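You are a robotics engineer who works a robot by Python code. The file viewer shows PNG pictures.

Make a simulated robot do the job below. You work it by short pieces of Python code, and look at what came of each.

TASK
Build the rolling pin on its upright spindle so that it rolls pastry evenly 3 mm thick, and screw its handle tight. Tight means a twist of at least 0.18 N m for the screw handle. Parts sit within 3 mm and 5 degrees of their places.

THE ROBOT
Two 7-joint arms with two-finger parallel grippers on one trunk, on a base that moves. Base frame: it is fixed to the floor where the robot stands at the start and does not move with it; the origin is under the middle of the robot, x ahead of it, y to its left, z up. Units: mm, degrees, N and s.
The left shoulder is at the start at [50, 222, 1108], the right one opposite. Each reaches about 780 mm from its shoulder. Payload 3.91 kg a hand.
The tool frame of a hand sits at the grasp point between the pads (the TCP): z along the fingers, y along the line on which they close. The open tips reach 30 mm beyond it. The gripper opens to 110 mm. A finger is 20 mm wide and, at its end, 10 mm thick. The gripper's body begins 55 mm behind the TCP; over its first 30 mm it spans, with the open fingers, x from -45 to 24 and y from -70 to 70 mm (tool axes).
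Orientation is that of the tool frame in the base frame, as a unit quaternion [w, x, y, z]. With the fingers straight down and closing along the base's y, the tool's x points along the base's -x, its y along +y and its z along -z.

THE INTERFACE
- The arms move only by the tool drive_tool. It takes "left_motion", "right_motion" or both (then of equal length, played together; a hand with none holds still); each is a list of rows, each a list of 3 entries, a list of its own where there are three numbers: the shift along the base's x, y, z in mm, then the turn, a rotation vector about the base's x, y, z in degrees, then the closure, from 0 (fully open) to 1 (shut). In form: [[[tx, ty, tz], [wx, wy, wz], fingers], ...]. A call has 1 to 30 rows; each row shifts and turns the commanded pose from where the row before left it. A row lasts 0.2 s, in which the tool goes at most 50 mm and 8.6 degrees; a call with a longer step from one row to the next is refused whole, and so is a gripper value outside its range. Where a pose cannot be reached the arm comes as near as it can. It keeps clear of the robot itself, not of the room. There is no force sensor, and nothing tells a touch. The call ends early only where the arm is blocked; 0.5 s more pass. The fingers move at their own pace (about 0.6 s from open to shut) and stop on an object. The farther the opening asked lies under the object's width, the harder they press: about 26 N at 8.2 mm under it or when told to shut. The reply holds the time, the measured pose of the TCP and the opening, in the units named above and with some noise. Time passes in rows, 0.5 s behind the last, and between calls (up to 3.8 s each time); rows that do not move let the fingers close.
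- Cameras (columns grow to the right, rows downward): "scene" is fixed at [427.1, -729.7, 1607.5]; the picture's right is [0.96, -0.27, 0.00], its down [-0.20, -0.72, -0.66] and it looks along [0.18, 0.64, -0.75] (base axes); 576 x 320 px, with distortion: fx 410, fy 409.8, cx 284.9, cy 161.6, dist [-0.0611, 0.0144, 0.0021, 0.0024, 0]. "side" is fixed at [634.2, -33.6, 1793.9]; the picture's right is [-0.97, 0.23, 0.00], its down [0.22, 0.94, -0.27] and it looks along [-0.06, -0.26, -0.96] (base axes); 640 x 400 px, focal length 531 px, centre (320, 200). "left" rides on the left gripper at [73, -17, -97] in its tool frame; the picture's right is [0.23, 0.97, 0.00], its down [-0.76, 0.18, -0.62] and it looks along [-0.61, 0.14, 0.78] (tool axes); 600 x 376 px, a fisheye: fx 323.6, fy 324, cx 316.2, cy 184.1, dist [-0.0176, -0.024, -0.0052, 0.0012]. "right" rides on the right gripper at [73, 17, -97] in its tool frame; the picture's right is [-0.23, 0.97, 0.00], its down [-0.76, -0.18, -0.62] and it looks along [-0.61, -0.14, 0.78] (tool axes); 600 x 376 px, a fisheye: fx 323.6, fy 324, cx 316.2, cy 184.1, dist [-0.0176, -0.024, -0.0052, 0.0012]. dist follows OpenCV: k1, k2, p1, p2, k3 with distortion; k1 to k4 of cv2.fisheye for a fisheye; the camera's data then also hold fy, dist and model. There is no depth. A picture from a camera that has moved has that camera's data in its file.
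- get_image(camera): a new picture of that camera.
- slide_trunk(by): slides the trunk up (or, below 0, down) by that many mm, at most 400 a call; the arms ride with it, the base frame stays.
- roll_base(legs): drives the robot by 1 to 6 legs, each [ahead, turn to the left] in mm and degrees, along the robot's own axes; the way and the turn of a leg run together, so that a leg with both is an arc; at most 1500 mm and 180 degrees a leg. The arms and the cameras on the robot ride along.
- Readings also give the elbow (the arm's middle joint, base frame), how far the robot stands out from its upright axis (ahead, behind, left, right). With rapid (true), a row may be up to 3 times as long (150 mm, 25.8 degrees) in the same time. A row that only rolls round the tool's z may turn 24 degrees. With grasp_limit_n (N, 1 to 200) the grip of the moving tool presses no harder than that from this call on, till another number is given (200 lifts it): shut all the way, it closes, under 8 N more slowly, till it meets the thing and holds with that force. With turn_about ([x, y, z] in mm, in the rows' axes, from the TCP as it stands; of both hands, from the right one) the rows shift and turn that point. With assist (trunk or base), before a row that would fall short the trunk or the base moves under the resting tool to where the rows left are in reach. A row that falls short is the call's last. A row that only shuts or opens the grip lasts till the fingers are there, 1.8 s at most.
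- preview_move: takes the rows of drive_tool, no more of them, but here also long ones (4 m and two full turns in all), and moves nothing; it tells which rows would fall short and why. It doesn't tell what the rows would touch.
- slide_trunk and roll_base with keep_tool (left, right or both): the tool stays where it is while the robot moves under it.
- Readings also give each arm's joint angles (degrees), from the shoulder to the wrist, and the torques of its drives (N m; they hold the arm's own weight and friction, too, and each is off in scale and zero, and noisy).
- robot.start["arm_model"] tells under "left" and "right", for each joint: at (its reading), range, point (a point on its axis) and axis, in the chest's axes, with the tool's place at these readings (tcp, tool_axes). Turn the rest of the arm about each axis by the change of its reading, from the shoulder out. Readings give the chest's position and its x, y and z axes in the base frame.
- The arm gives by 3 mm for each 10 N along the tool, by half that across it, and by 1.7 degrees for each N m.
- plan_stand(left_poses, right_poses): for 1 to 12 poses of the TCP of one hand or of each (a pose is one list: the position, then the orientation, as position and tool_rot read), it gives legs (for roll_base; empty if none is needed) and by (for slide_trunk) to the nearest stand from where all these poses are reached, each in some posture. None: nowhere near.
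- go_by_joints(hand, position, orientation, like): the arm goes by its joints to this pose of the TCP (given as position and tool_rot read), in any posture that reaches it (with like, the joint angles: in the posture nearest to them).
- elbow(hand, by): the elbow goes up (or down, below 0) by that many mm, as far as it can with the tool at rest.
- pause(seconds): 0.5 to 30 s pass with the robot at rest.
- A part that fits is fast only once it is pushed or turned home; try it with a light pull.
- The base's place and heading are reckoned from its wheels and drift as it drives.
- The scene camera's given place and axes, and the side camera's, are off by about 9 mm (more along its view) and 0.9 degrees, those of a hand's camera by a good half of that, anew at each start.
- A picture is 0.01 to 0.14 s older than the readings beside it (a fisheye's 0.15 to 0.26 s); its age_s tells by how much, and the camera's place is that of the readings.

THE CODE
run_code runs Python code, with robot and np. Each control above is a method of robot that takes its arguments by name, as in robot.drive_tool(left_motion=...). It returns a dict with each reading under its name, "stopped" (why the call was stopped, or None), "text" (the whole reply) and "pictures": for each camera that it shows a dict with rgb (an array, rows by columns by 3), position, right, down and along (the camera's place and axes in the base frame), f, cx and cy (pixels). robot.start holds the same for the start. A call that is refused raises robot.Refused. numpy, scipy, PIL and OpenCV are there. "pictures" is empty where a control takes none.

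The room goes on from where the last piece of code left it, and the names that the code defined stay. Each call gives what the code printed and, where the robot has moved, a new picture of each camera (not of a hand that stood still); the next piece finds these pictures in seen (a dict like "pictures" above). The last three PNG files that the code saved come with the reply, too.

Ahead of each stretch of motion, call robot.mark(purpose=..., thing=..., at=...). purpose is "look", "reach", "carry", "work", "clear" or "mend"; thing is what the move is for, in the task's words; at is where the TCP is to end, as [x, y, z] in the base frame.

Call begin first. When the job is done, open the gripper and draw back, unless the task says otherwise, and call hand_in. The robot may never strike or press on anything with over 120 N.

Request:
begin()

```text
The code runs in /workdir/runs/start0.
clock: 0.0
left_position: [402.7, 32.3, 1121.7]
left_tool_rot: [0.0, 0.0, 1.0, 0.0]
left_grip_width: 109.9
left_joint angles: [110.5, 17.1, -77.4, 88.0, -70.1, 108.4, -103.6]
left_joint torques: [15.37, 1.72, 4.31, -0.96, 0.06, 0.04, -0.04]
left_elbow: [321.8, 292.6, 1213.7]
right_position: [349.9, -379.5, 1164.8]
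right_tool_rot: [0.001, 0.0, 1.0, 0.0]
right_grip_width: 110.1
right_joint angles: [-8.3, 121.3, 32.1, 96.6, -55.3, 105.4, -157.3]
right_joint torques: [5.91, 7.86, 3.53, -2.45, -0.11, 0.03, -0.03]
right_elbow: [92.4, -470.5, 1269.3]
trunk travel left (down, up): [-350.0, 132.0]
robot x, y, heading: [2.9, 4.2, -0.1]
stands out: [447.0, 293.0, 355.0, 542.0]
chest position: [0.3, -0.2, 1107.4]
chest axes: [[1.0, 0.0, 0.0], [0.0, 1.0, 0.0], [0.0, 0.0, 1.0]]
at 0 s; pictures: scene, right, left, side
```

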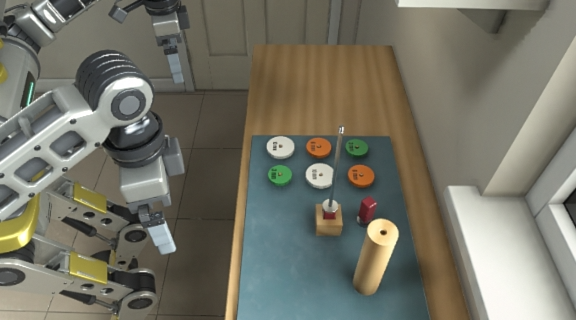

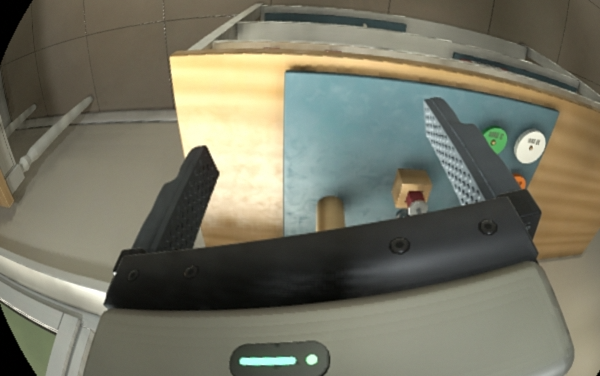

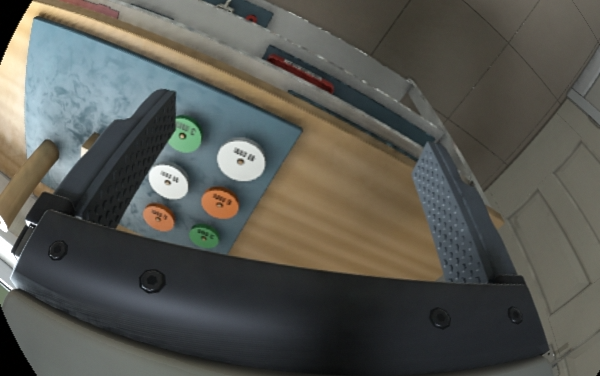

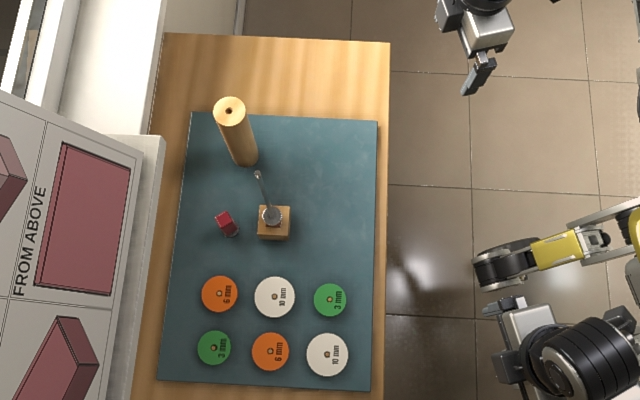

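```python
import numpy as np, cv2
from PIL import Image
print(robot.start.keys())
for k,v in robot.start['pictures'].items():
    print(k,{a:(b if a!='rgb' else b.shape) for a,b in v.items()})
print(robot.start['arm_model'])
def crop(img,box,s,name):
    x0,y0,x1,y1=box
    Image.fromarray(img[y0:y1,x0:x1]).resize(((x1-x0)*s,(y1-y0)*s),Image.LANCZOS).save(name)
P=robot.start['pictures']
crop(P['side']['rgb'],(140,80,400,400),4,'a.png')
crop(P['scene']['rgb'],(230,110,440,320),5,'b.png')
```

```text
dict_keys(['stopped', 'text', 'clock', 'left_position', 'left_tool_rot', 'left_grip_width', 'left_joint angles', 'left_joint torques', 'left_elbow', 'right_position', 'right_tool_rot', 'right_grip_width', 'right_joint angles', 'right_joint torques', 'right_elbow', 'trunk travel left (down, up)', 'robot x, y, heading', 'stands out', 'chest position', 'chest axes', 'pictures', 'arm_model'])
scene {'position': array([ 427.1, -729.7, 1607.5]), 'right': array([ 0.9631, -0.2691,  0.    ]), 'down': array([-0.2019, -0.7227, -0.661 ]), 'along': array([ 0.1779,  0.6367, -0.7503]), 'f': 410.0, 'cx': 284.9, 'cy': 161.6, 'fy': 409.8, 'dist': array([-0.0611,  0.0144,  0.0021,  0.0024,  0.    ]), 'model': 'radial', 'age_s': 0.071, 'rgb': (320, 576, 3)}
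right {'position': array([ 277.2, -363.6, 1261.7]), 'right': array([ 0.2267,  0.9739, -0.0012]), 'down': array([ 0.762 , -0.1766,  0.6232]), 'along': array([ 0.6067, -0.1422, -0.7822]), 'f': 323.6, 'cx': 316.2, 'cy': 184.1, 'fy': 324.0, 'dist': array([-0.0176, -0.024 , -0.0052,  0.0012]), 'model': 'fisheye', 'age_s': 0.186, 'rgb': (376, 600, 3)}
left {'position': array([ 329.2,   14.5, 1218.5]), 'right': array([-2.273e-01,  9.738e-01,  5.000e-04]), 'down': array([0.7618, 0.1774, 0.623 ]), 'along': array([ 0.6066,  0.1421, -0.7822]), 'f': 323.6, 'cx': 316.2, 'cy': 184.1, 'fy': 324.0, 'dist': array([-0.0176, -0.024 , -0.0052,  0.0012]), 'model': 'fisheye', 'age_s': 0.24, 'rgb': (376, 600, 3)}
side {'position': array([ 634.2,  -33.6, 1793.9]), 'right': array([-0.9724,  0.2332,  0.    ]), 'down': array([ 0.2246,  0.9364, -0.2695]), 'along': array([-0.0629, -0.2621, -0.963 ]), 'f': 530.6, 'cx': 320.0, 'cy': 200.0, 'age_s': 0.085, 'rgb': (400, 640, 3)}
{'left': {'at': [110.47, 17.06, -77.36, 88.02, -70.06, 108.45, -103.56], 'range': [[-66.0, 170.0], [-23.0, 147.0], [-147.0, 147.0], [2.0, 144.0], [-164.0, 164.0], [-115.0, 115.0], [-172.0, 172.0]], 'point': [[50.0, 157.8, 0.0], [50.0, 222.2, 0.0], [130.0, 248.4, 29.9], [320.4, 290.9, 105.6], [358.7, 212.4, 141.2], [402.2, 31.8, 203.2], [402.3, 31.8, 148.2]], 'axis': [[0.0, -1.0, 0.0], [-0.3497, 0.0, 0.9368], [-0.8956, -0.2934, -0.3343], [0.4014, -0.2092, -0.8917], [-0.2226, 0.9221, -0.3165], [0.9721, 0.2347, 0.0002], [-0.0002, 0.0, 1.0]], 'slides': [False, False, False, False, False, False, False], 'tcp': [402.3, 31.8, 13.2], 'tool_axes': [[-1.0, -0.0002, -0.0002], [-0.0002, 1.0, 0.0], [0.0002, 0.0, -1.0]]}, 'right': {'at': [-8.26, 121.27, 32.08, 96.62, -55.3, 105.43, -157.29], 'range': [[-66.0, 170.0], [-23.0, 147.0], [-147.0,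 147.0], [2.0, 144.0], [-164.0, 164.0], [-115.0, 115.0], [-172.0, 172.0]], 'point': [[50.0, -157.8, 0.0], [50.0, -222.2, 0.0], [56.7, -298.6, 45.9], [90.3, -471.1, 159.4], [175.8, -453.1, 194.9], [349.9, -380.2, 247.0], [349.9, -380.1, 192.0]], 'axis': [[0.0, -1.0, 0.0], [-0.9896, 0.0, 0.1436], [0.0745, -0.8547, 0.5137], [-0.4216, 0.4398, 0.793], [0.8891, 0.3724, 0.2662], [-0.3865, 0.9223, 0.0008], [-0.0001, 0.0008, -1.0]], 'slides': [False, False, False, False, False, False, False], 'tcp': [349.9, -380.0, 57.0], 'tool_axes': [[-1.0, -0.0004, 0.0001], [-0.0004, 1.0, 0.0008], [-0.0001, 0.0008, -1.0]]}}
at 0 s; pictures: a.png, b.png
```

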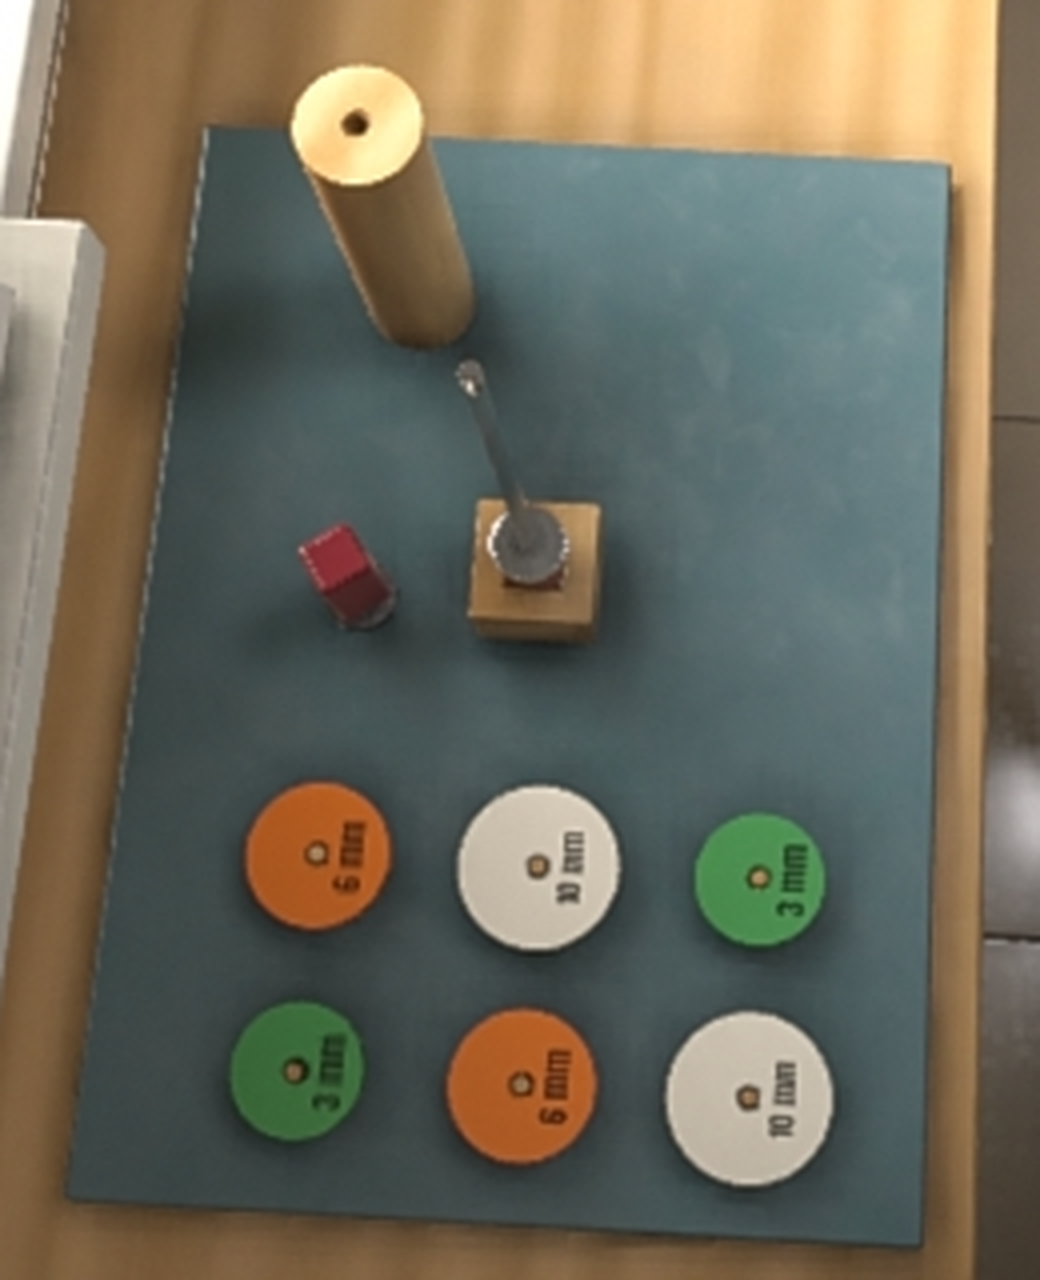

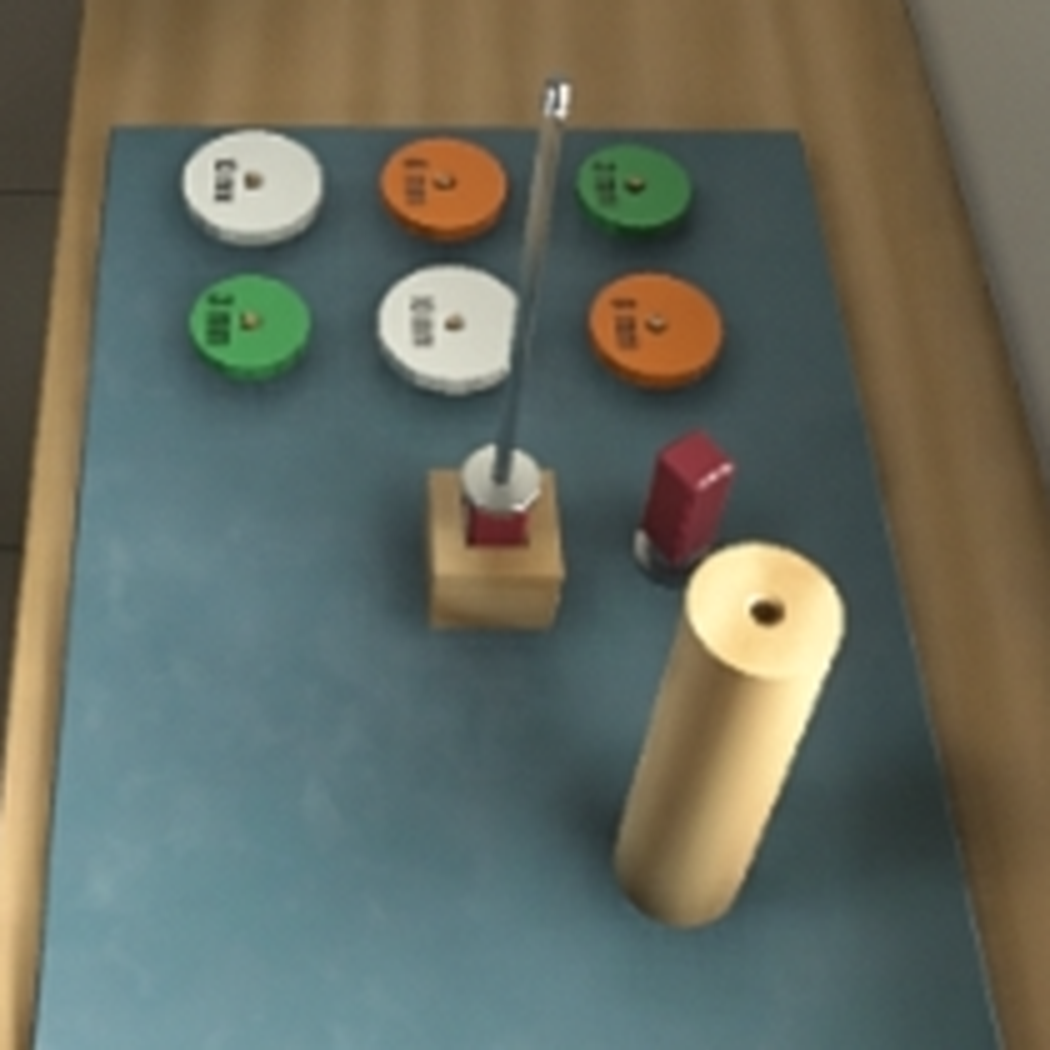

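```python
from scipy.spatial.transform import Rotation as Rot
from scipy.optimize import least_squares
def avg(cam,n=6):
    ims=[];r=None
    for i in range(n):
        r=robot.get_image(camera=cam); p=r['pictures'][cam]; ims.append(p['rgb'].astype(float))
    p=dict(p); p['rgb']=np.clip(np.mean(ims,0),0,255).round().astype(np.uint8); p['rgbf']=np.mean(ims,0)
    p['reply']={k:v for k,v in r.items() if k!='pictures'}
    return p
A0={c:avg(c) for c in ['scene','side','left','right']}
print(A0['left']['reply']['text'])
for c in A0: print(c,A0[c]['position'],A0[c]['along'])
crop(A0['left']['rgb'],(0,0,320,280),4,'a.png')
crop(A0['right']['rgb'],(270,50,590,270),4,'b.png')
crop(A0['scene']['rgb'],(300,115,410,305),7,'c.png')
```

```text
taken
scene [ 427.1 -729.7 1607.5] [ 0.1779  0.6367 -0.7503]
side [ 634.2  -33.6 1793.9] [-0.0629 -0.2621 -0.963 ]
left [ 329.2   14.5 1218.5] [ 0.6066  0.1421 -0.7822]
right [ 277.2 -363.6 1261.7] [ 0.6067 -0.1422 -0.7822]
at 0 s; pictures: a.png, b.png, c.png
```

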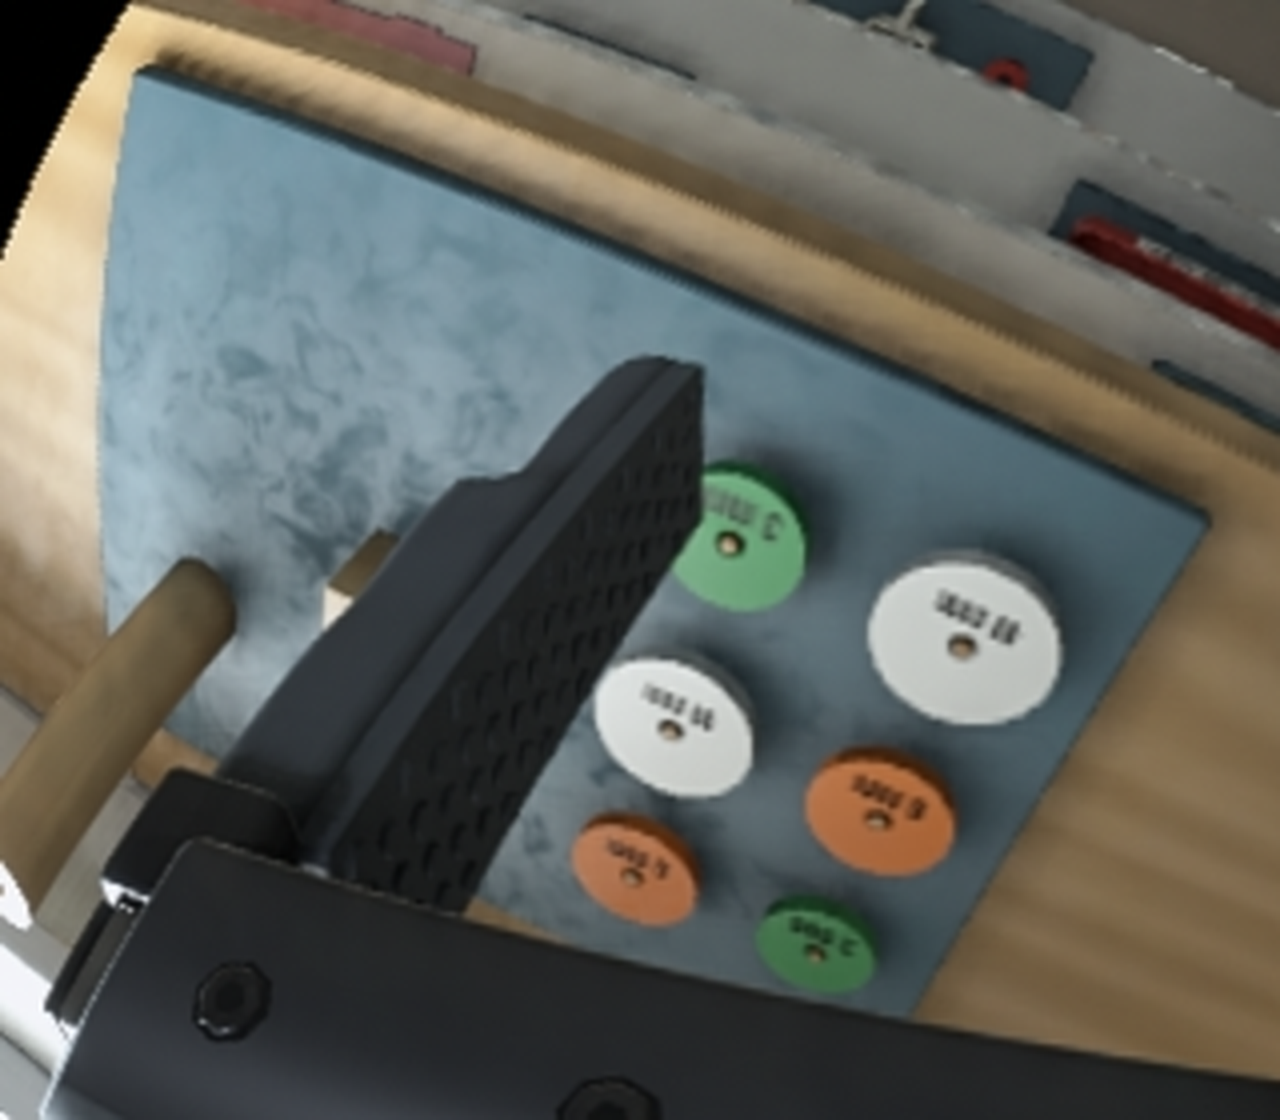

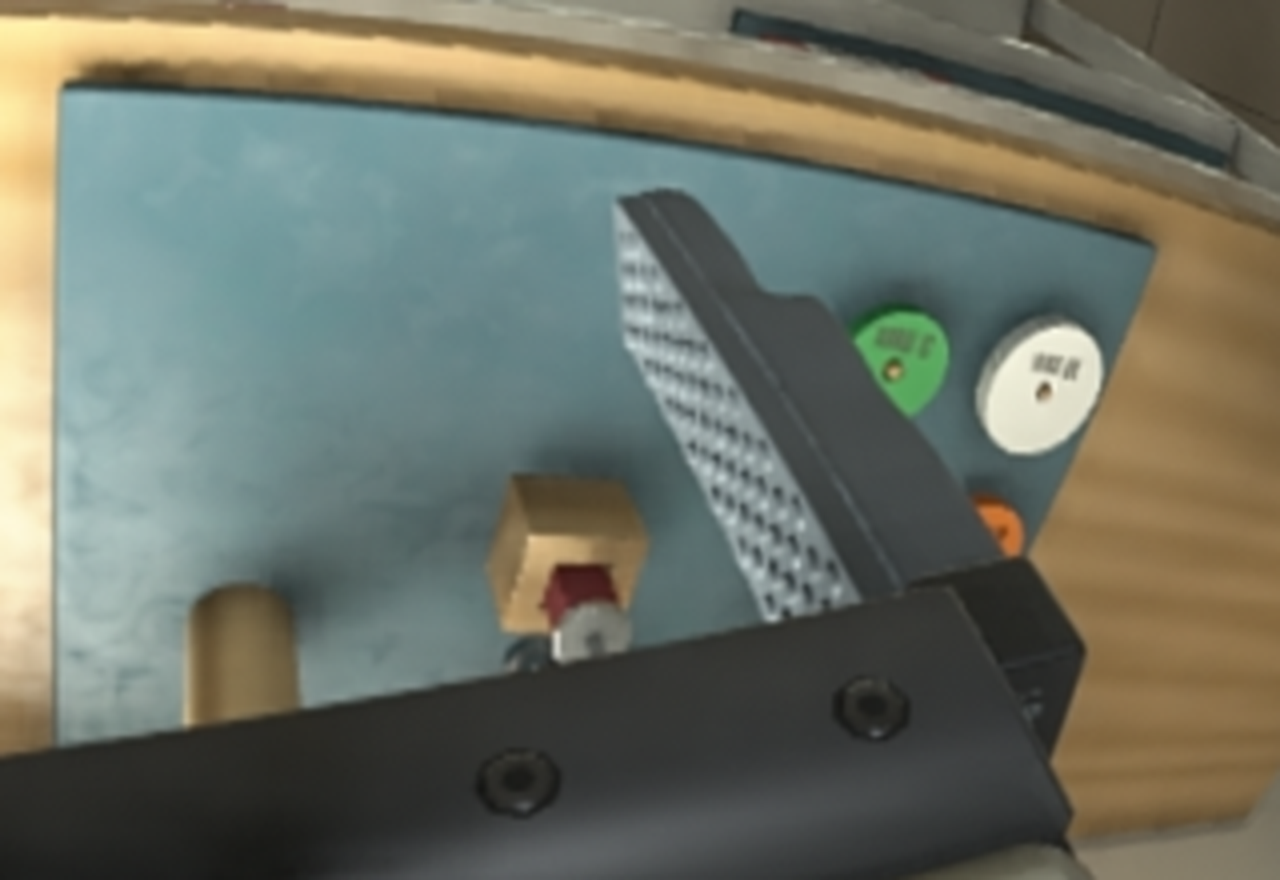

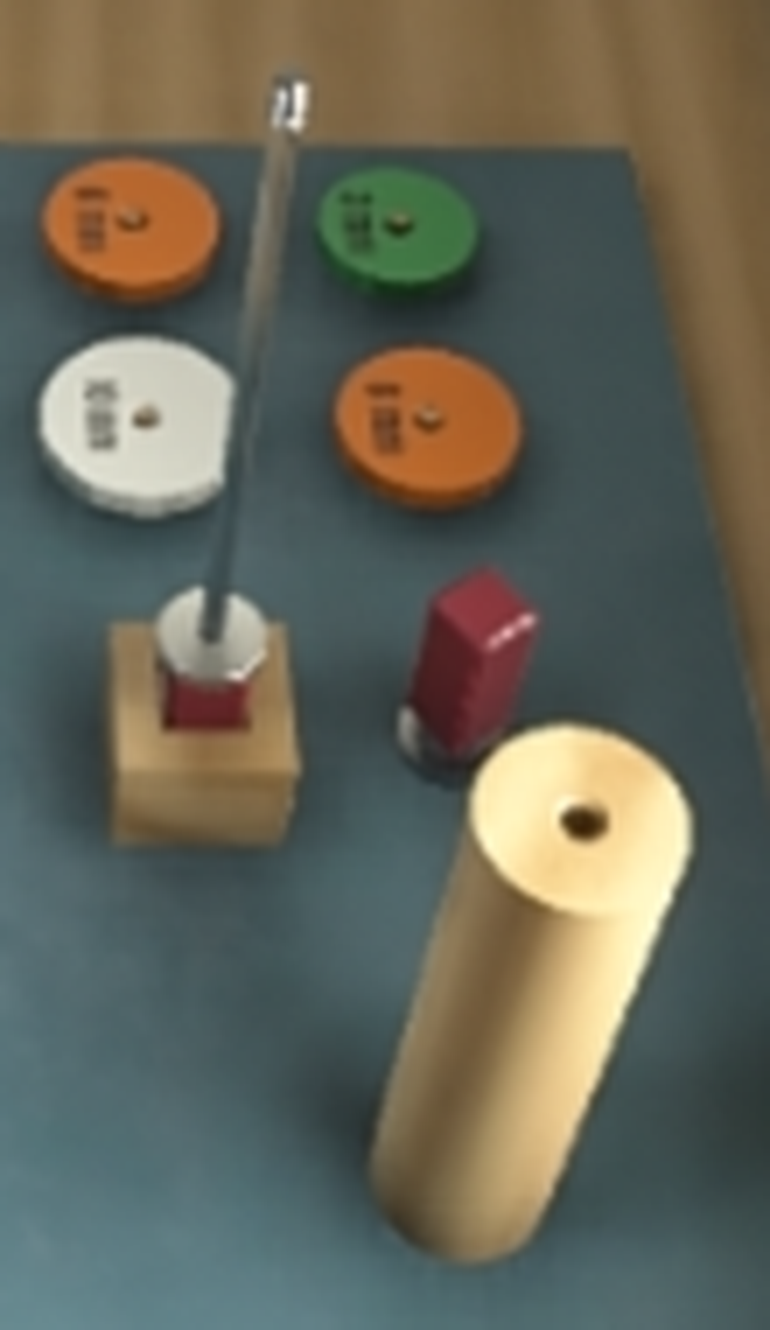

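```python
def camR(p): 
    R=np.array([p['right'],p['down'],p['along']],float); u,_,vt=np.linalg.svd(R); return u@vt
def projc(p,Xc):
    Xc=np.atleast_2d(Xc)
    f=p['f'];fy=p.get('fy',f)
    if p.get('model')=='fisheye':
        r=np.hypot(Xc[:,0],Xc[:,1]); th=np.arctan2(r,Xc[:,2]); k=p['dist']
        td=th*(1+k[0]*th**2+k[1]*th**4+k[2]*th**6+k[3]*th**8); s=td/np.maximum(r,1e-9)
        x=Xc[:,0]*s;y=Xc[:,1]*s
    else:
        x=Xc[:,0]/Xc[:,2];y=Xc[:,1]/Xc[:,2]
        if 'dist' in p:
            k1,k2,p1,p2,k3=p['dist'];r2=x*x+y*y;d=1+k1*r2+k2*r2**2+k3*r2**3
            x,y=x*d+2*p1*x*y+p2*(r2+2*x*x),y*d+p1*(r2+2*y*y)+2*p2*x*y
    return np.stack([f*x+p['cx'],fy*y+p['cy']],1)
def campose(p,d=None):
    R=camR(p);C=np.array(p['position'],float)
    if d is not None:
        C=C+R.T@d[:3]; R=Rot.from_rotvec(np.radians(d[3:6])).as_matrix()@R
    return R,C
def proj(p,X,d=None):
    R,C=campose(p,d); return projc(p,(np.atleast_2d(X)-C)@R.T)
def ray(p,uv,d=None):
    R,C=campose(p,d)
    g=least_squares(lambda a:projc(p,[a[0],a[1],1.])[0]-np.array(uv),[(uv[0]-p['cx'])/p['f'],(uv[1]-p['cy'])/p['f']]).x
    v=R.T@np.array([g[0],g[1],1.]);return C,v/np.linalg.norm(v)
def onz(p,uv,z,d=None):
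    C,v=ray(p,uv,d);return C+v*(z-C[2])/v[2]
def cv(x0,y0,s,D): return {k:np.array([x0+v[0]/s-.5,y0+v[1]/s-.5]) for k,v in D.items()}
obs={'side':cv(140,80,4,dict(O1=(317,853),W1=(538,866),G1=(759,877),G2=(295,1070),O2=(521,1084),W2=(749,1097),mFR=(205,127),mNR=(949,165),mNL=(920,1247),mFL=(68,1198),bar=(356,122),tip=(470,373),col=(528,543),han=(337,556))),
'scene':cv(230,110,5,dict(W2=(253,180),O2=(444,181),G2=(634,184),G1=(250,320),W1=(455,323),O1=(656,323),mNL=(112,128),mFL=(801,131),bar=(766,611),tip=(558,85),col=(501,478),han=(695,460))),
'left':cv(0,0,4,dict(G1=(730,544),W2=(962,646),W1=(671,729),O2=(877,820),O1=(632,876),G2=(815,953),mNR=(138,72),mNL=(1210,522),bar=(2,888))),
'right':cv(270,50,4,dict(G1=(894,370),W2=(1044,391),O2=(1001,531),mNR=(62,87),mNL=(1156,248),col=(593,638)))}
names=sorted({k for o in obs.values() for k in o}); cams=list(obs)
def tri(k,ds=None):
    A=np.zeros((3,3));b=np.zeros(3)
    for c in cams:
        if k in obs[c]:
            C,v=ray(A0[c],obs[c][k]);M=np.eye(3)-np.outer(v,v);A+=M;b+=M@C
    return np.linalg.solve(A+1e-6*np.eye(3),b+1e-6*np.array([700,-200,850]))
X0=np.array([tri(k) for k in names])
def res(x):
    d=x[:24].reshape(4,6);X=dict(zip(names,x[24:].reshape(-1,3)));r=[]
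    for i,c in enumerate(cams):
        for k,uv in obs[c].items(): r+=list((proj(A0[c],X[k],d[i])[0]-uv)/0.4)
        s=1 if c in('side','scene') else .55
        r+=list(d[i,:3]/(np.array([4.5,4.5,7])*s))+list(d[i,3:]/(.55*s))
    for g in (['O1','W1','G1','G2','O2','W2'],['mFR','mNR','mNL','mFL']):
        z=np.array([X[k][2] for k in g]);r+=list((z-z.mean())/.3)
    r+=list((X['tip'][:2]-X['col'][:2])/.7)
    return np.array(r)
s=least_squares(res,np.r_[np.zeros(24),X0.ravel()])
D=dict(zip(cams,s.x[:24].reshape(4,6)));X=dict(zip(names,s.x[24:].reshape(-1,3)))
np.set_printoptions(precision=2,suppress=True,linewidth=150)
cov=np.linalg.inv(s.jac.T@s.jac);sd=np.sqrt(np.diag(cov))
for i,k in enumerate(names):print(k,X[k],X0[i],sd[24+3*i:27+3*i])
print(D,s.cost)
```

```text
G1 [ 587.77 -120.99  834.08] [ 589.56 -118.6   834.46] [2.83 2.15 4.23]
G2 [801.83 -86.09 834.1 ] [804.38 -82.88 838.25] [4.02 2.51 4.25]
O1 [ 775.96 -175.86  834.08] [ 777.77 -172.65  838.74] [3.81 2.36 4.25]
O2 [705.49 -55.39 834.32] [707.98 -51.9  834.64] [3.47 2.44 4.25]
W1 [ 681.6  -148.3   834.01] [ 683.71 -144.82  837.58] [3.29 2.25 4.24]
W2 [614.07 -30.88 834.03] [617.16 -27.84 832.34] [3.01 2.41 4.24]
bar [ 683.5  -430.51 1013.4 ] [ 683.23 -426.35 1017.58] [3.09 2.57 3.31]
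col [ 655.06 -279.35  891.82] [ 659.22 -273.51  888.61] [2.97 2.15 3.83]
han [ 736.76 -291.58  891.79] [ 742.11 -283.2   894.69] [3.49 2.36 4.06]
mFL [911.94 -56.6  812.61] [918.08 -48.68 820.88] [4.78 2.79 4.5 ]
mFR [ 770.37 -547.52  812.58] [ 753.97 -451.06  988.08] [4.02 3.71 4.5 ]
mNL [556.22  48.19 812.58] [559.75  52.22 809.37] [2.89 2.74 4.49]
mNR [ 410.5  -443.71  812.55] [ 412.02 -440.83  814.94] [2.43 2.77 4.49]
tip [ 655.59 -278.74 1120.67] [ 659.09 -270.14 1125.09] [2.85 2.12 2.91]
{'side': array([ 0.77, -2.4 ,  4.55, -0.4 , -0.43,  0.42]), 'scene': array([ 5.89,  5.79,  4.26,  0.22,  0.14, -0.11]), 'left': array([ 0.11,  0.08,  5.15,  0.29, -0.3 ,  0.14]), 'right': array([  1.17,   0.09, -10.74,   0.15,   0.36,  -0.1 ])} 192.30353507331566
at 0 s; pictures: none, as the robot has not moved
```

```python
for c in cams:
    for k,uv in obs[c].items(): print(c,k,proj(A0[c],X[k],D[c])[0]-uv)
print(s.fun[-14:])
```

```text
side O1 [ 0.24 -0.19]
side W1 [ 0.03 -0.39]
side G1 [-0.43 -0.16]
side G2 [ 0.2  -0.12]
side O2 [1.77 1.11]
side W2 [-0.58 -0.34]
side mFR [-0.  0.]
side mNR [ 0.3  -0.13]
side mNL [-0.68  0.32]
side mFL [-0.24  0.05]
side bar [-0.18  0.49]
side tip [ 0.12 -0.26]
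side col [-0.43 -0.42]
side han [-0.1  -0.02]
scene W2 [0.35 0.03]
scene O2 [-1.05 -0.6 ]
scene G2 [ 0.35 -0.15]
scene G1 [0.22 0.2 ]
scene W1 [-0.37 -0.12]
scene O1 [0.1  0.16]
scene mNL [ 0.42 -0.29]
scene mFL [-0.37  0.28]
scene bar [ 0.19 -0.12]
scene tip [-0.06  0.12]
scene col [0.33 0.46]
scene han [-0.12  0.01]
left G1 [-0.36  0.25]
left W2 [-0.45  0.22]
left W1 [0.14 0.42]
left O2 [ 1.79 -0.96]
left O1 [0.23 0.32]
left G2 [ 0.13 -0.02]
left mNR [ 0.11 -0.11]
left mNL [-0.87  0.17]
left bar [-0.79 -0.33]
right G1 [ 0.74 -0.84]
right W2 [ 1.28 -1.06]
right O2 [-4.49  3.48]
right mNR [0.05 0.34]
right mNL [ 1.07 -1.68]
right col [ 1.17 -0.3 ]
[ 1.2  -0.35 -0.06 -0.33 -0.07 -0.02  0.74 -0.25  0.   -0.11 -0.    0.11  0.76  0.86]
at 0 s; pictures: none, as the robot has not moved
```

```python
del obs['right']['O2']
s=least_squares(res,s.x)
D=dict(zip(cams,s.x[:24].reshape(4,6)));X=dict(zip(names,s.x[24:].reshape(-1,3)))
for i,k in enumerate(names):print(k,X[k])
print(D,s.cost)
def sp(x,y): return np.array([140+x/4-.5,80+y/4-.5])
def sc(x,y): return np.array([230+x/5-.5,110+y/5-.5])
def dia(c,a,b,z): return np.linalg.norm(onz(A0[c],a,z,D[c])-onz(A0[c],b,z,D[c]))
zr=X['G1'][2]
print('G1',dia('side',sp(695,877),sp(826,877),zr),'G2',dia('side',sp(230,1070),sp(364,1070),zr),'O',dia('side',sp(446,1085),sp(597,1085),zr),'W',dia('side',sp(666,1097),sp(833,1097),zr))
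print('bar',dia('side',sp(292,124),sp(423,124),X['bar'][2]),'hole',dia('side',sp(342,124),sp(370,124),X['bar'][2]))
print('col',dia('side',sp(488,543),sp(569,543),X['col'][2]))
print('ring hole',dia('side',sp(747,877),sp(772,877),zr))
for q in [(299,548),(346,522),(372,566),(326,590)]: print('han',onz(A0['side'],sp(*q),X['han'][2],D['side']))
for z in (850,855,860):
  print(z,[onz(A0['side'],sp(*q),z,D['side']) for q in [(476,500),(601,503),(598,622),(469,619)]])
  print(z,[onz(A0['scene'],sc(*q),z,D['scene']) for q in [(563,574),(430,574),(428,471),(556,471)]])
print('block bottom',onz(A0['scene'],sc(433,628),X['mNL'][2],D['scene']),onz(A0['scene'],sc(553,628),X['mNL'][2],D['scene']))
crop(A0['side']['rgb'],(205,160,305,250),11,'a.png')
crop(A0['scene']['rgb'],(305,190,385,240),14,'b.png')
crop(A0['scene']['rgb'],(325,118,360,160),24,'c.png')
```

```text
G1 [ 588.56 -119.79  834.32]
G2 [803.73 -86.65 834.3 ]
O1 [ 777.32 -176.27  834.29]
O2 [710.03 -58.15 834.34]
W1 [ 682.99 -148.22  834.2 ]
W2 [615.21 -29.87 834.25]
bar [ 682.94 -430.05 1013.81]
col [ 655.29 -277.87  891.68]
han [ 737.23 -291.66  892.  ]
mFL [913.92 -58.   813.02]
mFR [ 769.42 -547.42  813.01]
mNL [557.63  49.22 812.97]
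mNR [ 411.25 -441.17  813.03]
tip [ 655.77 -277.76 1121.94]
{'side': array([ 0.42, -2.3 ,  5.18, -0.34, -0.42,  0.07]), 'scene': array([ 1.77,  2.29,  2.82,  0.37, -0.17, -0.41]), 'left': array([ 0.78,  0.25,  5.84,  0.5 , -0.21, -0.01]), 'right': array([-0.3 ,  0.57, -7.83,  0.07, -0.2 ,  0.05])} 17.20821255133796
G1 58.24342964504396 G2 57.95776709790561 O 65.28754470148651 W 72.20852988073328
bar 52.1878511140542 hole 11.154526334442552
col 35.304643972232775
ring hole 11.115080711195393
han [ 752.45 -298.95  892.  ]
han [ 730.38 -305.72  892.  ]
han [ 723.1  -283.66  892.  ]
han [ 744.48 -277.77  892.  ]
850 [array([ 675.04, -314.75,  850.  ]), array([ 619.57, -300.05,  850.  ]), array([ 633.08, -245.95,  850.  ]), array([ 689.43, -260.84,  850.  ])]
850 [array([ 676.87, -305.46,  850.  ]), array([ 621.89, -289.52,  850.  ]), array([ 638.47, -238.11,  850.  ]), array([ 693.48, -254.05,  850.  ])]
855 [array([ 674.81, -313.27,  855.  ]), array([ 619.64, -298.65,  855.  ]), array([ 633.08, -244.84,  855.  ]), array([ 689.13, -259.65,  855.  ])]
855 [array([ 675.22, -308.28,  855.  ]), array([ 620.61, -292.44,  855.  ]), array([ 637.07, -241.38,  855.  ]), array([ 691.72, -257.2 ,  855.  ])]
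860 [array([ 674.59, -311.79,  860.  ]), array([ 619.71, -297.25,  860.  ]), array([ 633.08, -243.73,  860.  ]), array([ 688.83, -258.46,  860.  ])]
860 [array([ 673.58, -311.09,  860.  ]), array([ 619.33, -295.36,  860.  ]), array([ 635.68, -244.64,  860.  ]), array([ 689.97, -260.36,  860.  ])]
block bottom [ 623.6  -294.8   812.97] [ 674.62 -309.6   812.97]
at 0 s; pictures: a.png, b.png, c.png
```

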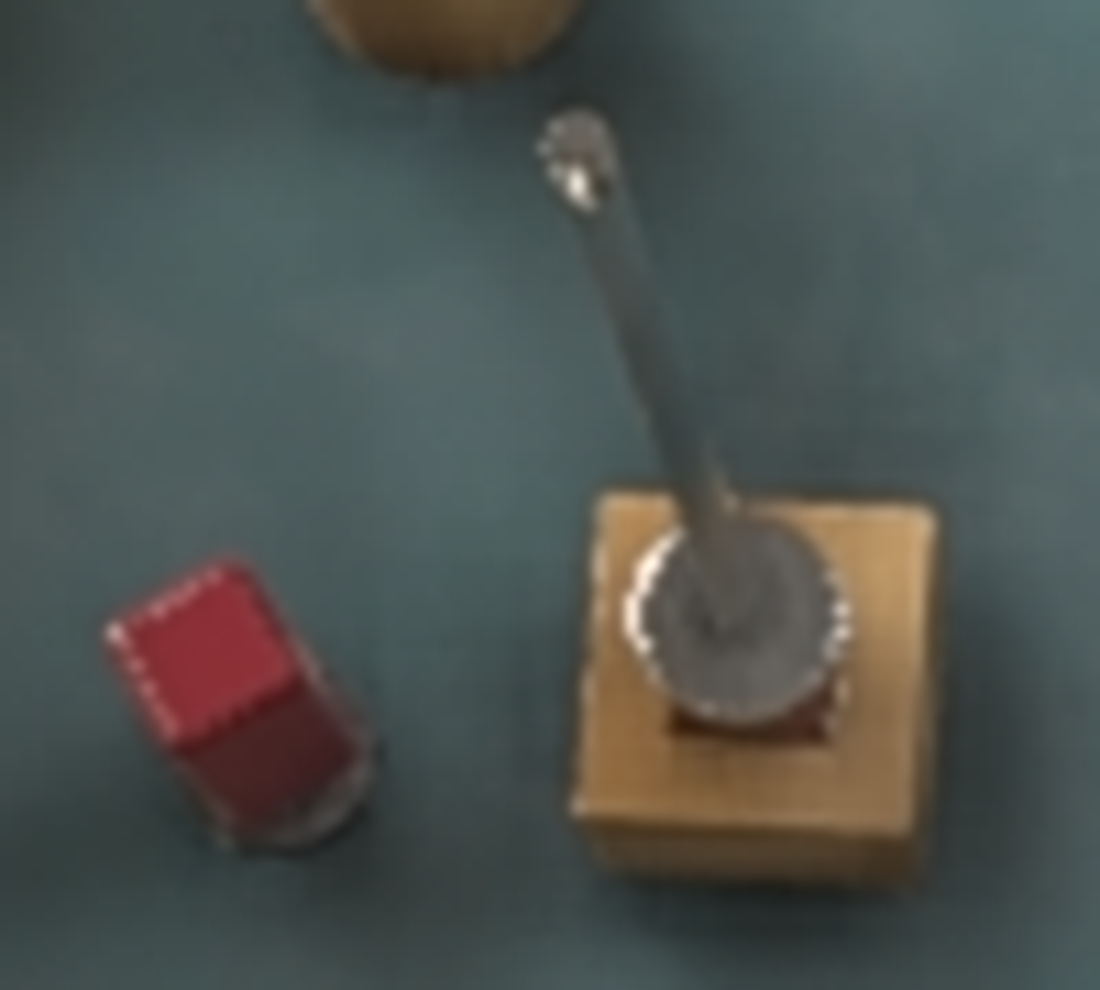

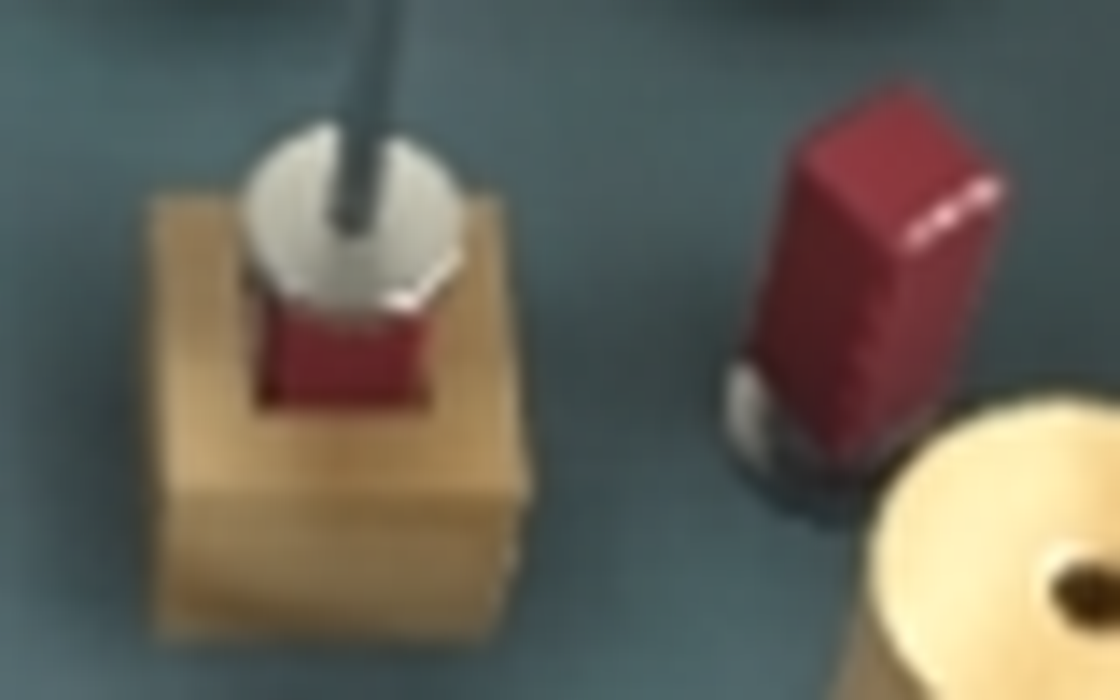

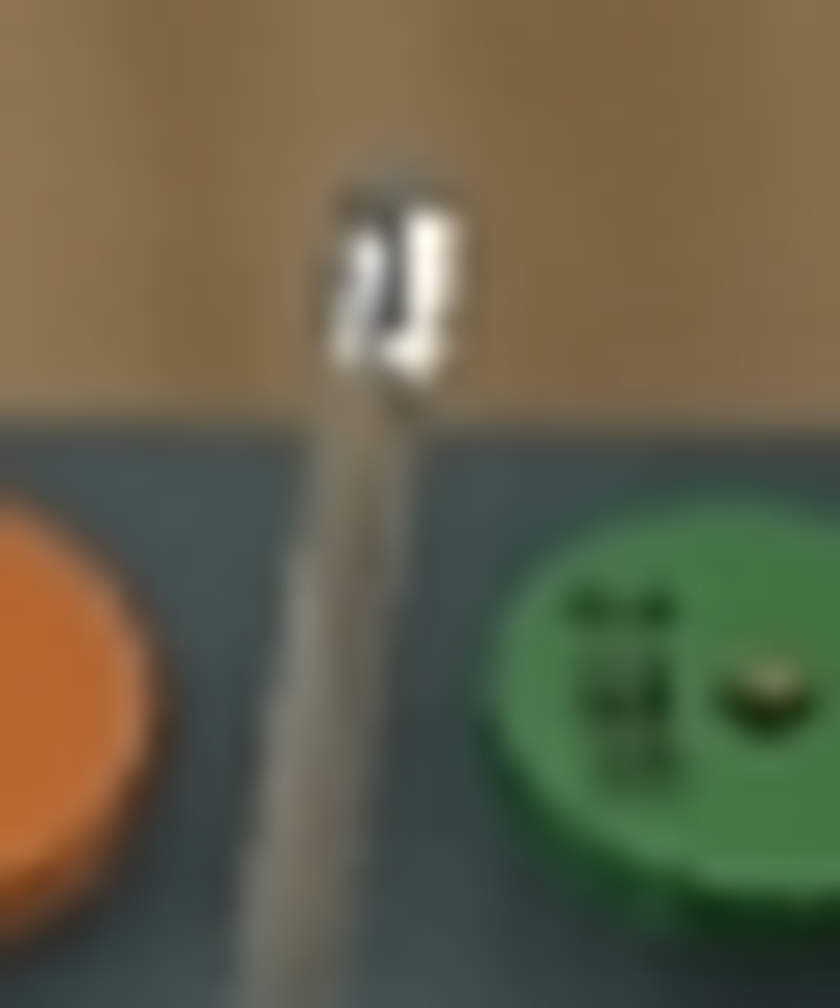

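```python
crop(A0['side']['rgb'],(380,0,640,400),3,'a.png')
crop(A0['scene']['rgb'],(0,0,260,320),4,'b.png')
def tri2(a,b):
    A=np.zeros((3,3));bb=np.zeros(3);rs=[]
    for c,uv in (('side',a),('scene',b)):
        C,v=ray(A0[c],uv,D[c]);M=np.eye(3)-np.outer(v,v);A+=M;bb+=M@C;rs.append((C,M))
    x=np.linalg.solve(A,bb);return x,[np.linalg.norm(M@(x-C)) for C,M in rs]
print('shelf',tri2((165,140),(398,7)),tri2((160,135),(398,0)))
for z in (0,70,140):
    print(z,onz(A0['side'],(473,268),z,D['side']),onz(A0['side'],(487,310),z,D['side']),onz(A0['scene'],(157,297),z,D['scene']),onz(A0['scene'],(146,235),z,D['scene']))
for uv in [(390,42),(385,399),(163,33),(132,399)]: print('table',onz(A0['side'],uv,809,D['side']))
for uv in [(256,45),(393,45)]: print('table',onz(A0['scene'],uv,809,D['scene']))
Image.fromarray(A0['right']['rgb']).resize((1200,752),Image.LANCZOS).save('c.png')
```

```text
shelf (array([ 727.64, -259.29, 1318.57]), [np.float64(0.021731600818424696), np.float64(0.021731600818343536)]) (array([ 727.41, -259.18, 1329.56]), [np.float64(1.8489223635908925), np.float64(1.8489223635909438)])
0 [  51.47 -178.51    0.  ] [ 49.73 -34.25   0.  ] [107.7   55.33   0.  ] [ 83.75 364.03   0.  ]
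70 [  74.21 -172.97   70.  ] [ 72.54 -34.36  70.  ] [121.72  21.06  70.  ] [ 98.81 316.28  70.  ]
140 [  96.96 -167.44  140.  ] [ 95.35 -34.47 140.  ] [135.74 -13.22 140.  ] [113.87 268.53 140.  ]
table [ 336.   -610.27  809.  ]
table [534.45  67.57 809.  ]
table [ 796.35 -740.9   809.  ]
table [960.69 -35.27 809.  ]
table [669.09 475.29 809.  ]
table [1123.38  344.89  809.  ]
at 0 s; pictures: a.png, b.png, c.png
```

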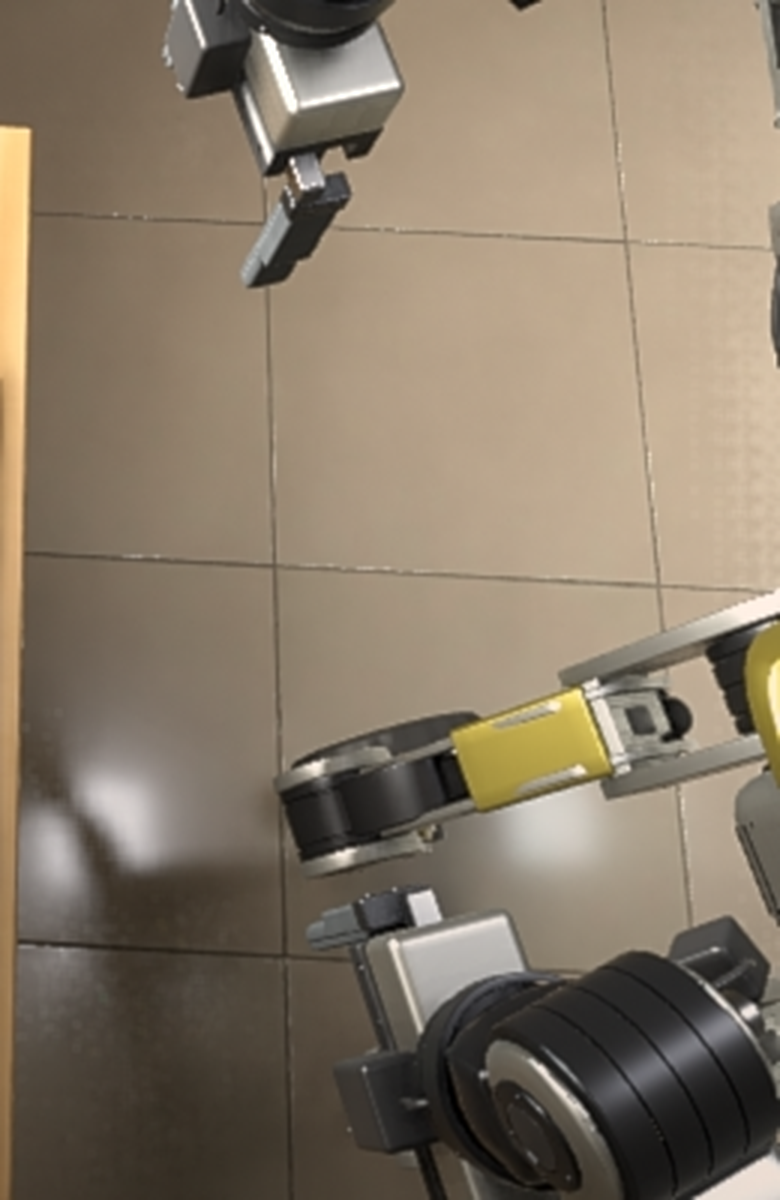

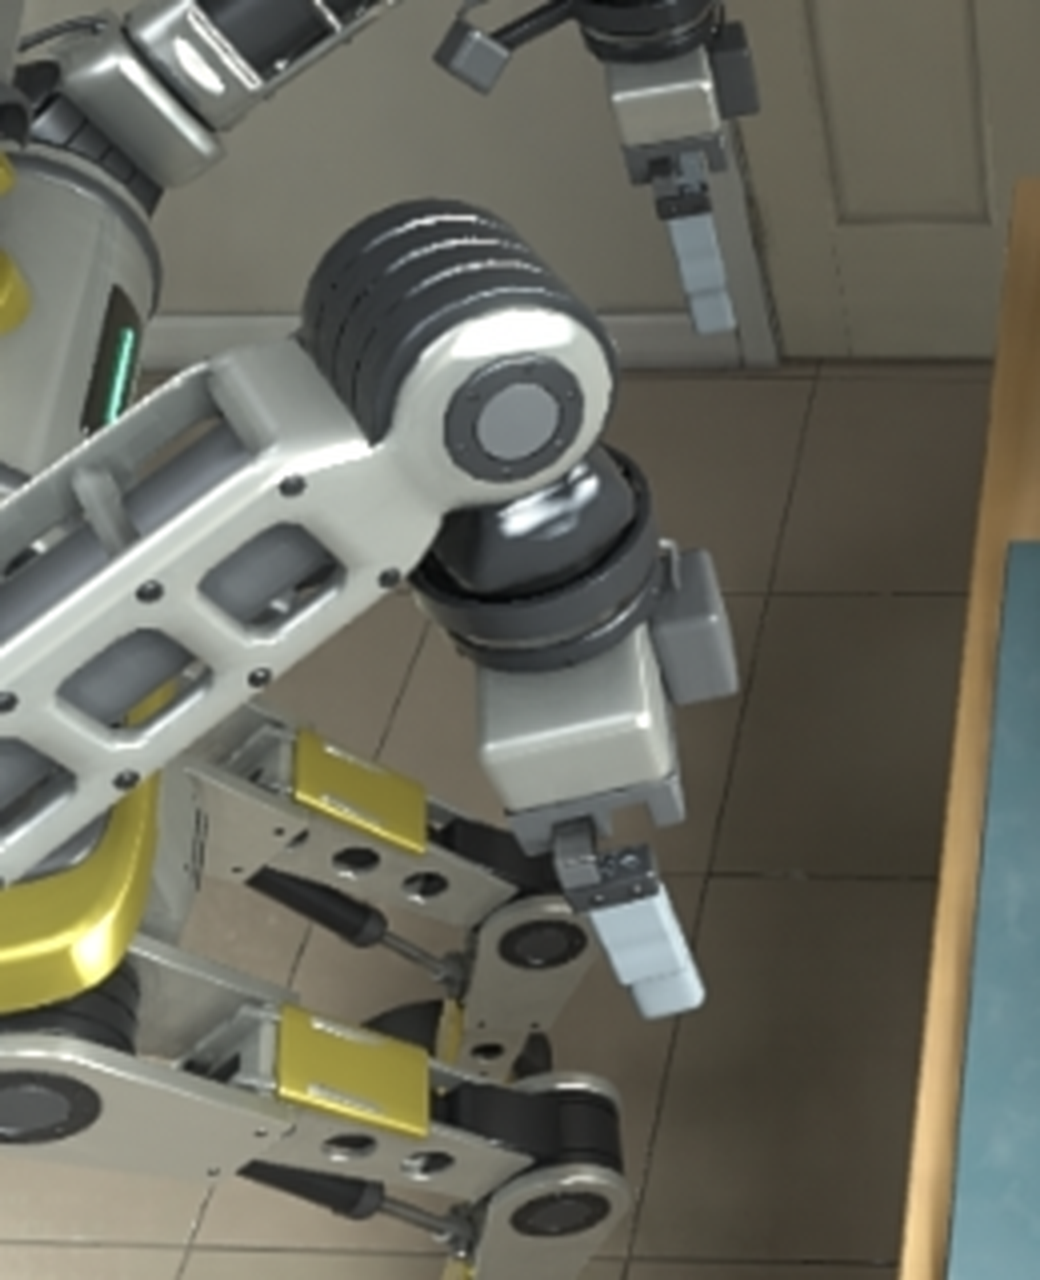

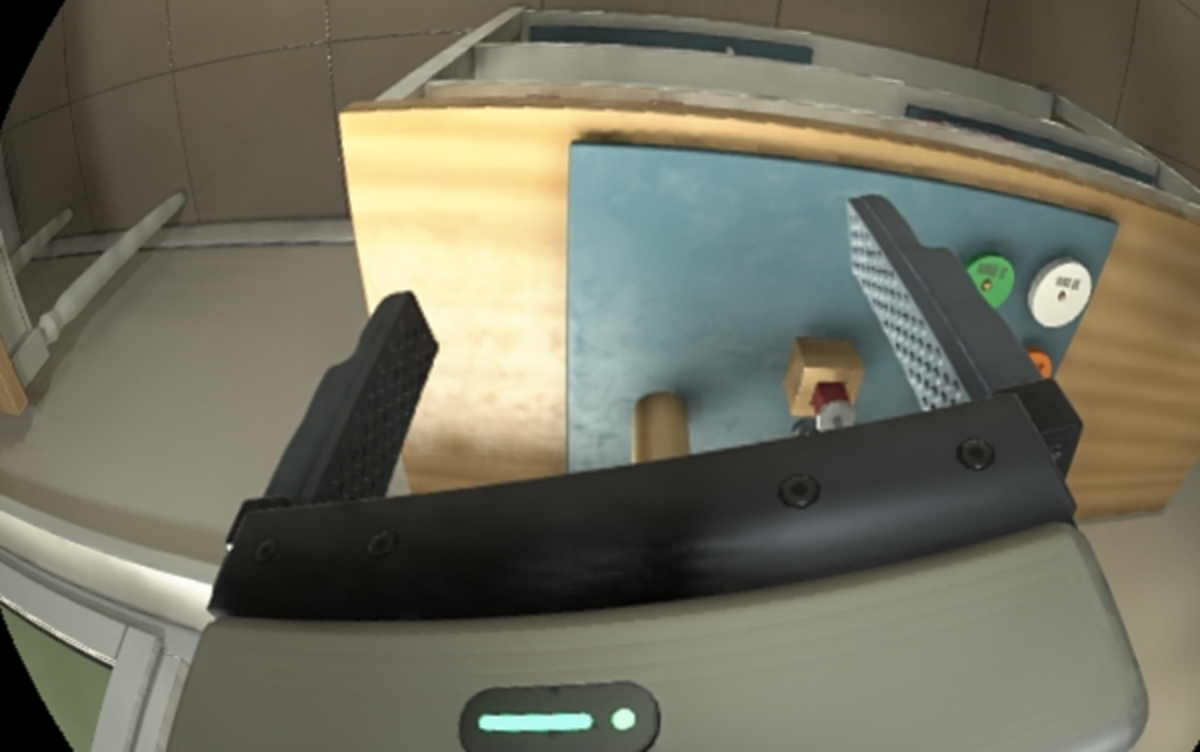

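```python
def sA(x,y): return (380+x/3-.5,y/3-.5)
def sB(x,y): return (x/4-.5,y/4-.5)
print('knee R front',tri2(sA(285,820),sB(620,1130)))
print('knee R outer',tri2(sA(330,762),sB(560,1210)))
for z in (400,450,500,550,600): print(z,onz(A0['side'],sA(285,820),z,D['side']),onz(A0['scene'],sB(620,1130),z,D['scene']),onz(A0['scene'],sB(560,1210),z,D['scene']),onz(A0['scene'],sB(543,943),z,D['scene']))
AM=robot.start['arm_model']
def fk(h,q,chest=(np.zeros(3),np.eye(3))):
    m=AM[h];R=np.eye(3);t=np.zeros(3);pts=[];axs=[]
    for i in range(7):
        p=np.array(m['point'][i]);a=np.array(m['axis'][i]);a=a/np.linalg.norm(a)
        pts.append(R@p+t);axs.append(R@a)
        Ri=Rot.from_rotvec(a*np.radians(q[i]-m['at'][i])).as_matrix()
        t=t+R@(p-Ri@p);R=R@Ri
    tcp=R@np.array(m['tcp'])+t;T=R@np.array(m['tool_axes']).T
    c,Rc=chest
    return c+Rc@tcp,Rc@T,np.array(pts)@Rc.T+c,np.array(axs)@Rc.T
def toolR(head,alpha,camup=True):
    # fingers lean alpha from straight down towards heading head; camera on the upper side if camup
    h=np.array([np.cos(np.radians(head)),np.sin(np.radians(head)),0]);a=np.radians(alpha)
    z=h*np.sin(a)+np.array([0,0,-np.cos(a)]);x=h*np.cos(a)+np.array([0,0,np.sin(a)])
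    if not camup:x=-x
    return np.array([x,np.cross(z,x),z]).T
def quat(R): q=Rot.from_matrix(R).as_quat();return [float(q[3]),float(q[0]),float(q[1]),float(q[2])]
def qR(q): return Rot.from_quat([q[1],q[2],q[3],q[0]]).as_matrix()
def pose(p,R): return [float(a) for a in p]+quat(R)
print(fk('left',[0,0,0,0,0,0,0]))
L=[pose([580,-112,840],toolR(-40,60)),pose([645,-268,1140],toolR(-40,60)),pose([645,-268,905],toolR(-40,60)),pose([795,-80,845],toolR(-30,45))]
Rr=[pose([683,-430,900],toolR(-10,90)),pose([655,-278,1220],toolR(0,90)),pose([655,-278,1160],toolR(0,0))]
print(robot.plan_stand(left_poses=L,right_poses=Rr))
print(robot.plan_stand(right_poses=[pose([737,-292,875],toolR(17,0))]))
print(robot.plan_stand(left_poses=[pose([737,-292,875],toolR(-72,40))]))
```

```text
knee R front (array([ 201.93, -128.3 ,  471.97]), [np.float64(2.9252218240565253), np.float64(2.925221824056579)])
knee R outer (array([ 146.98, -168.31,  453.74]), [np.float64(0.6316023607149703), np.float64(0.6316023607150824)])
400 [ 181.57 -133.81  400.  ] [184.4  -88.97 400.  ] [ 134.47 -142.29  400.  ] [133.94 100.22 400.  ]
450 [ 197.81 -130.33  450.  ] [ 194.55 -115.59  450.  ] [ 146.7 -166.7  450. ] [146.19  65.74 450.  ]
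500 [ 214.05 -126.84  500.  ] [ 204.7  -142.22  500.  ] [ 158.92 -191.11  500.  ] [158.44  31.26 500.  ]
550 [ 230.29 -123.36  550.  ] [ 214.86 -168.84  550.  ] [ 171.15 -215.52  550.  ] [170.69  -3.23 550.  ]
600 [ 246.54 -119.88  600.  ] [ 225.01 -195.47  600.  ] [ 183.38 -239.93  600.  ] [182.93 -37.71 600.  ]
(array([  49.88,  222.15, -775.65]), array([[-1.,  0., -0.],
       [ 0.,  1.,  0.],
       [ 0.,  0., -1.]]), array([[  50.  ,  157.8 ,    0.  ],
       [  50.  ,  222.2 ,    0.  ],
       [  50.03,  222.19,  -89.33],
       [  69.98,  222.17, -297.64],
       [  49.98,  222.12, -389.81],
       [  49.95,  222.22, -585.65],
       [  49.92,  222.14, -640.65]]), array([[ 0., -1.,  0.],
       [ 1.,  0.,  0.],
       [ 0., -0.,  1.],
       [ 0., -1., -0.],
       [ 0., -0.,  1.],
       [-0., -1., -0.],
       [ 0., -0.,  1.]]))
{'stopped': None, 'text': 'legs: [[0.0, -45.0], [212.1, 0.0], [0.0, 45.0]]\nby: 0.0', 'legs': [[0.0, -45.0], [212.1, 0.0], [0.0, 45.0]], 'by': 0.0, 'pictures': {}}
{'stopped': None, 'text': 'legs: [[0.0, 18.4], [237.2, 0.0], [0.0, -3.4]]\nby: 0.0', 'legs': [[0.0, 18.4], [237.2, 0.0], [0.0, -3.4]], 'by': 0.0, 'pictures': {}}
{'stopped': None, 'text': 'legs: [[0.0, -45.0], [212.1, 0.0], [0.0, 15.0]]\nby: 0.0', 'legs': [[0.0, -45.0], [212.1, 0.0], [0.0, 15.0]], 'by': 0.0, 'pictures': {}}
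at 0 s; pictures: scene, side
```

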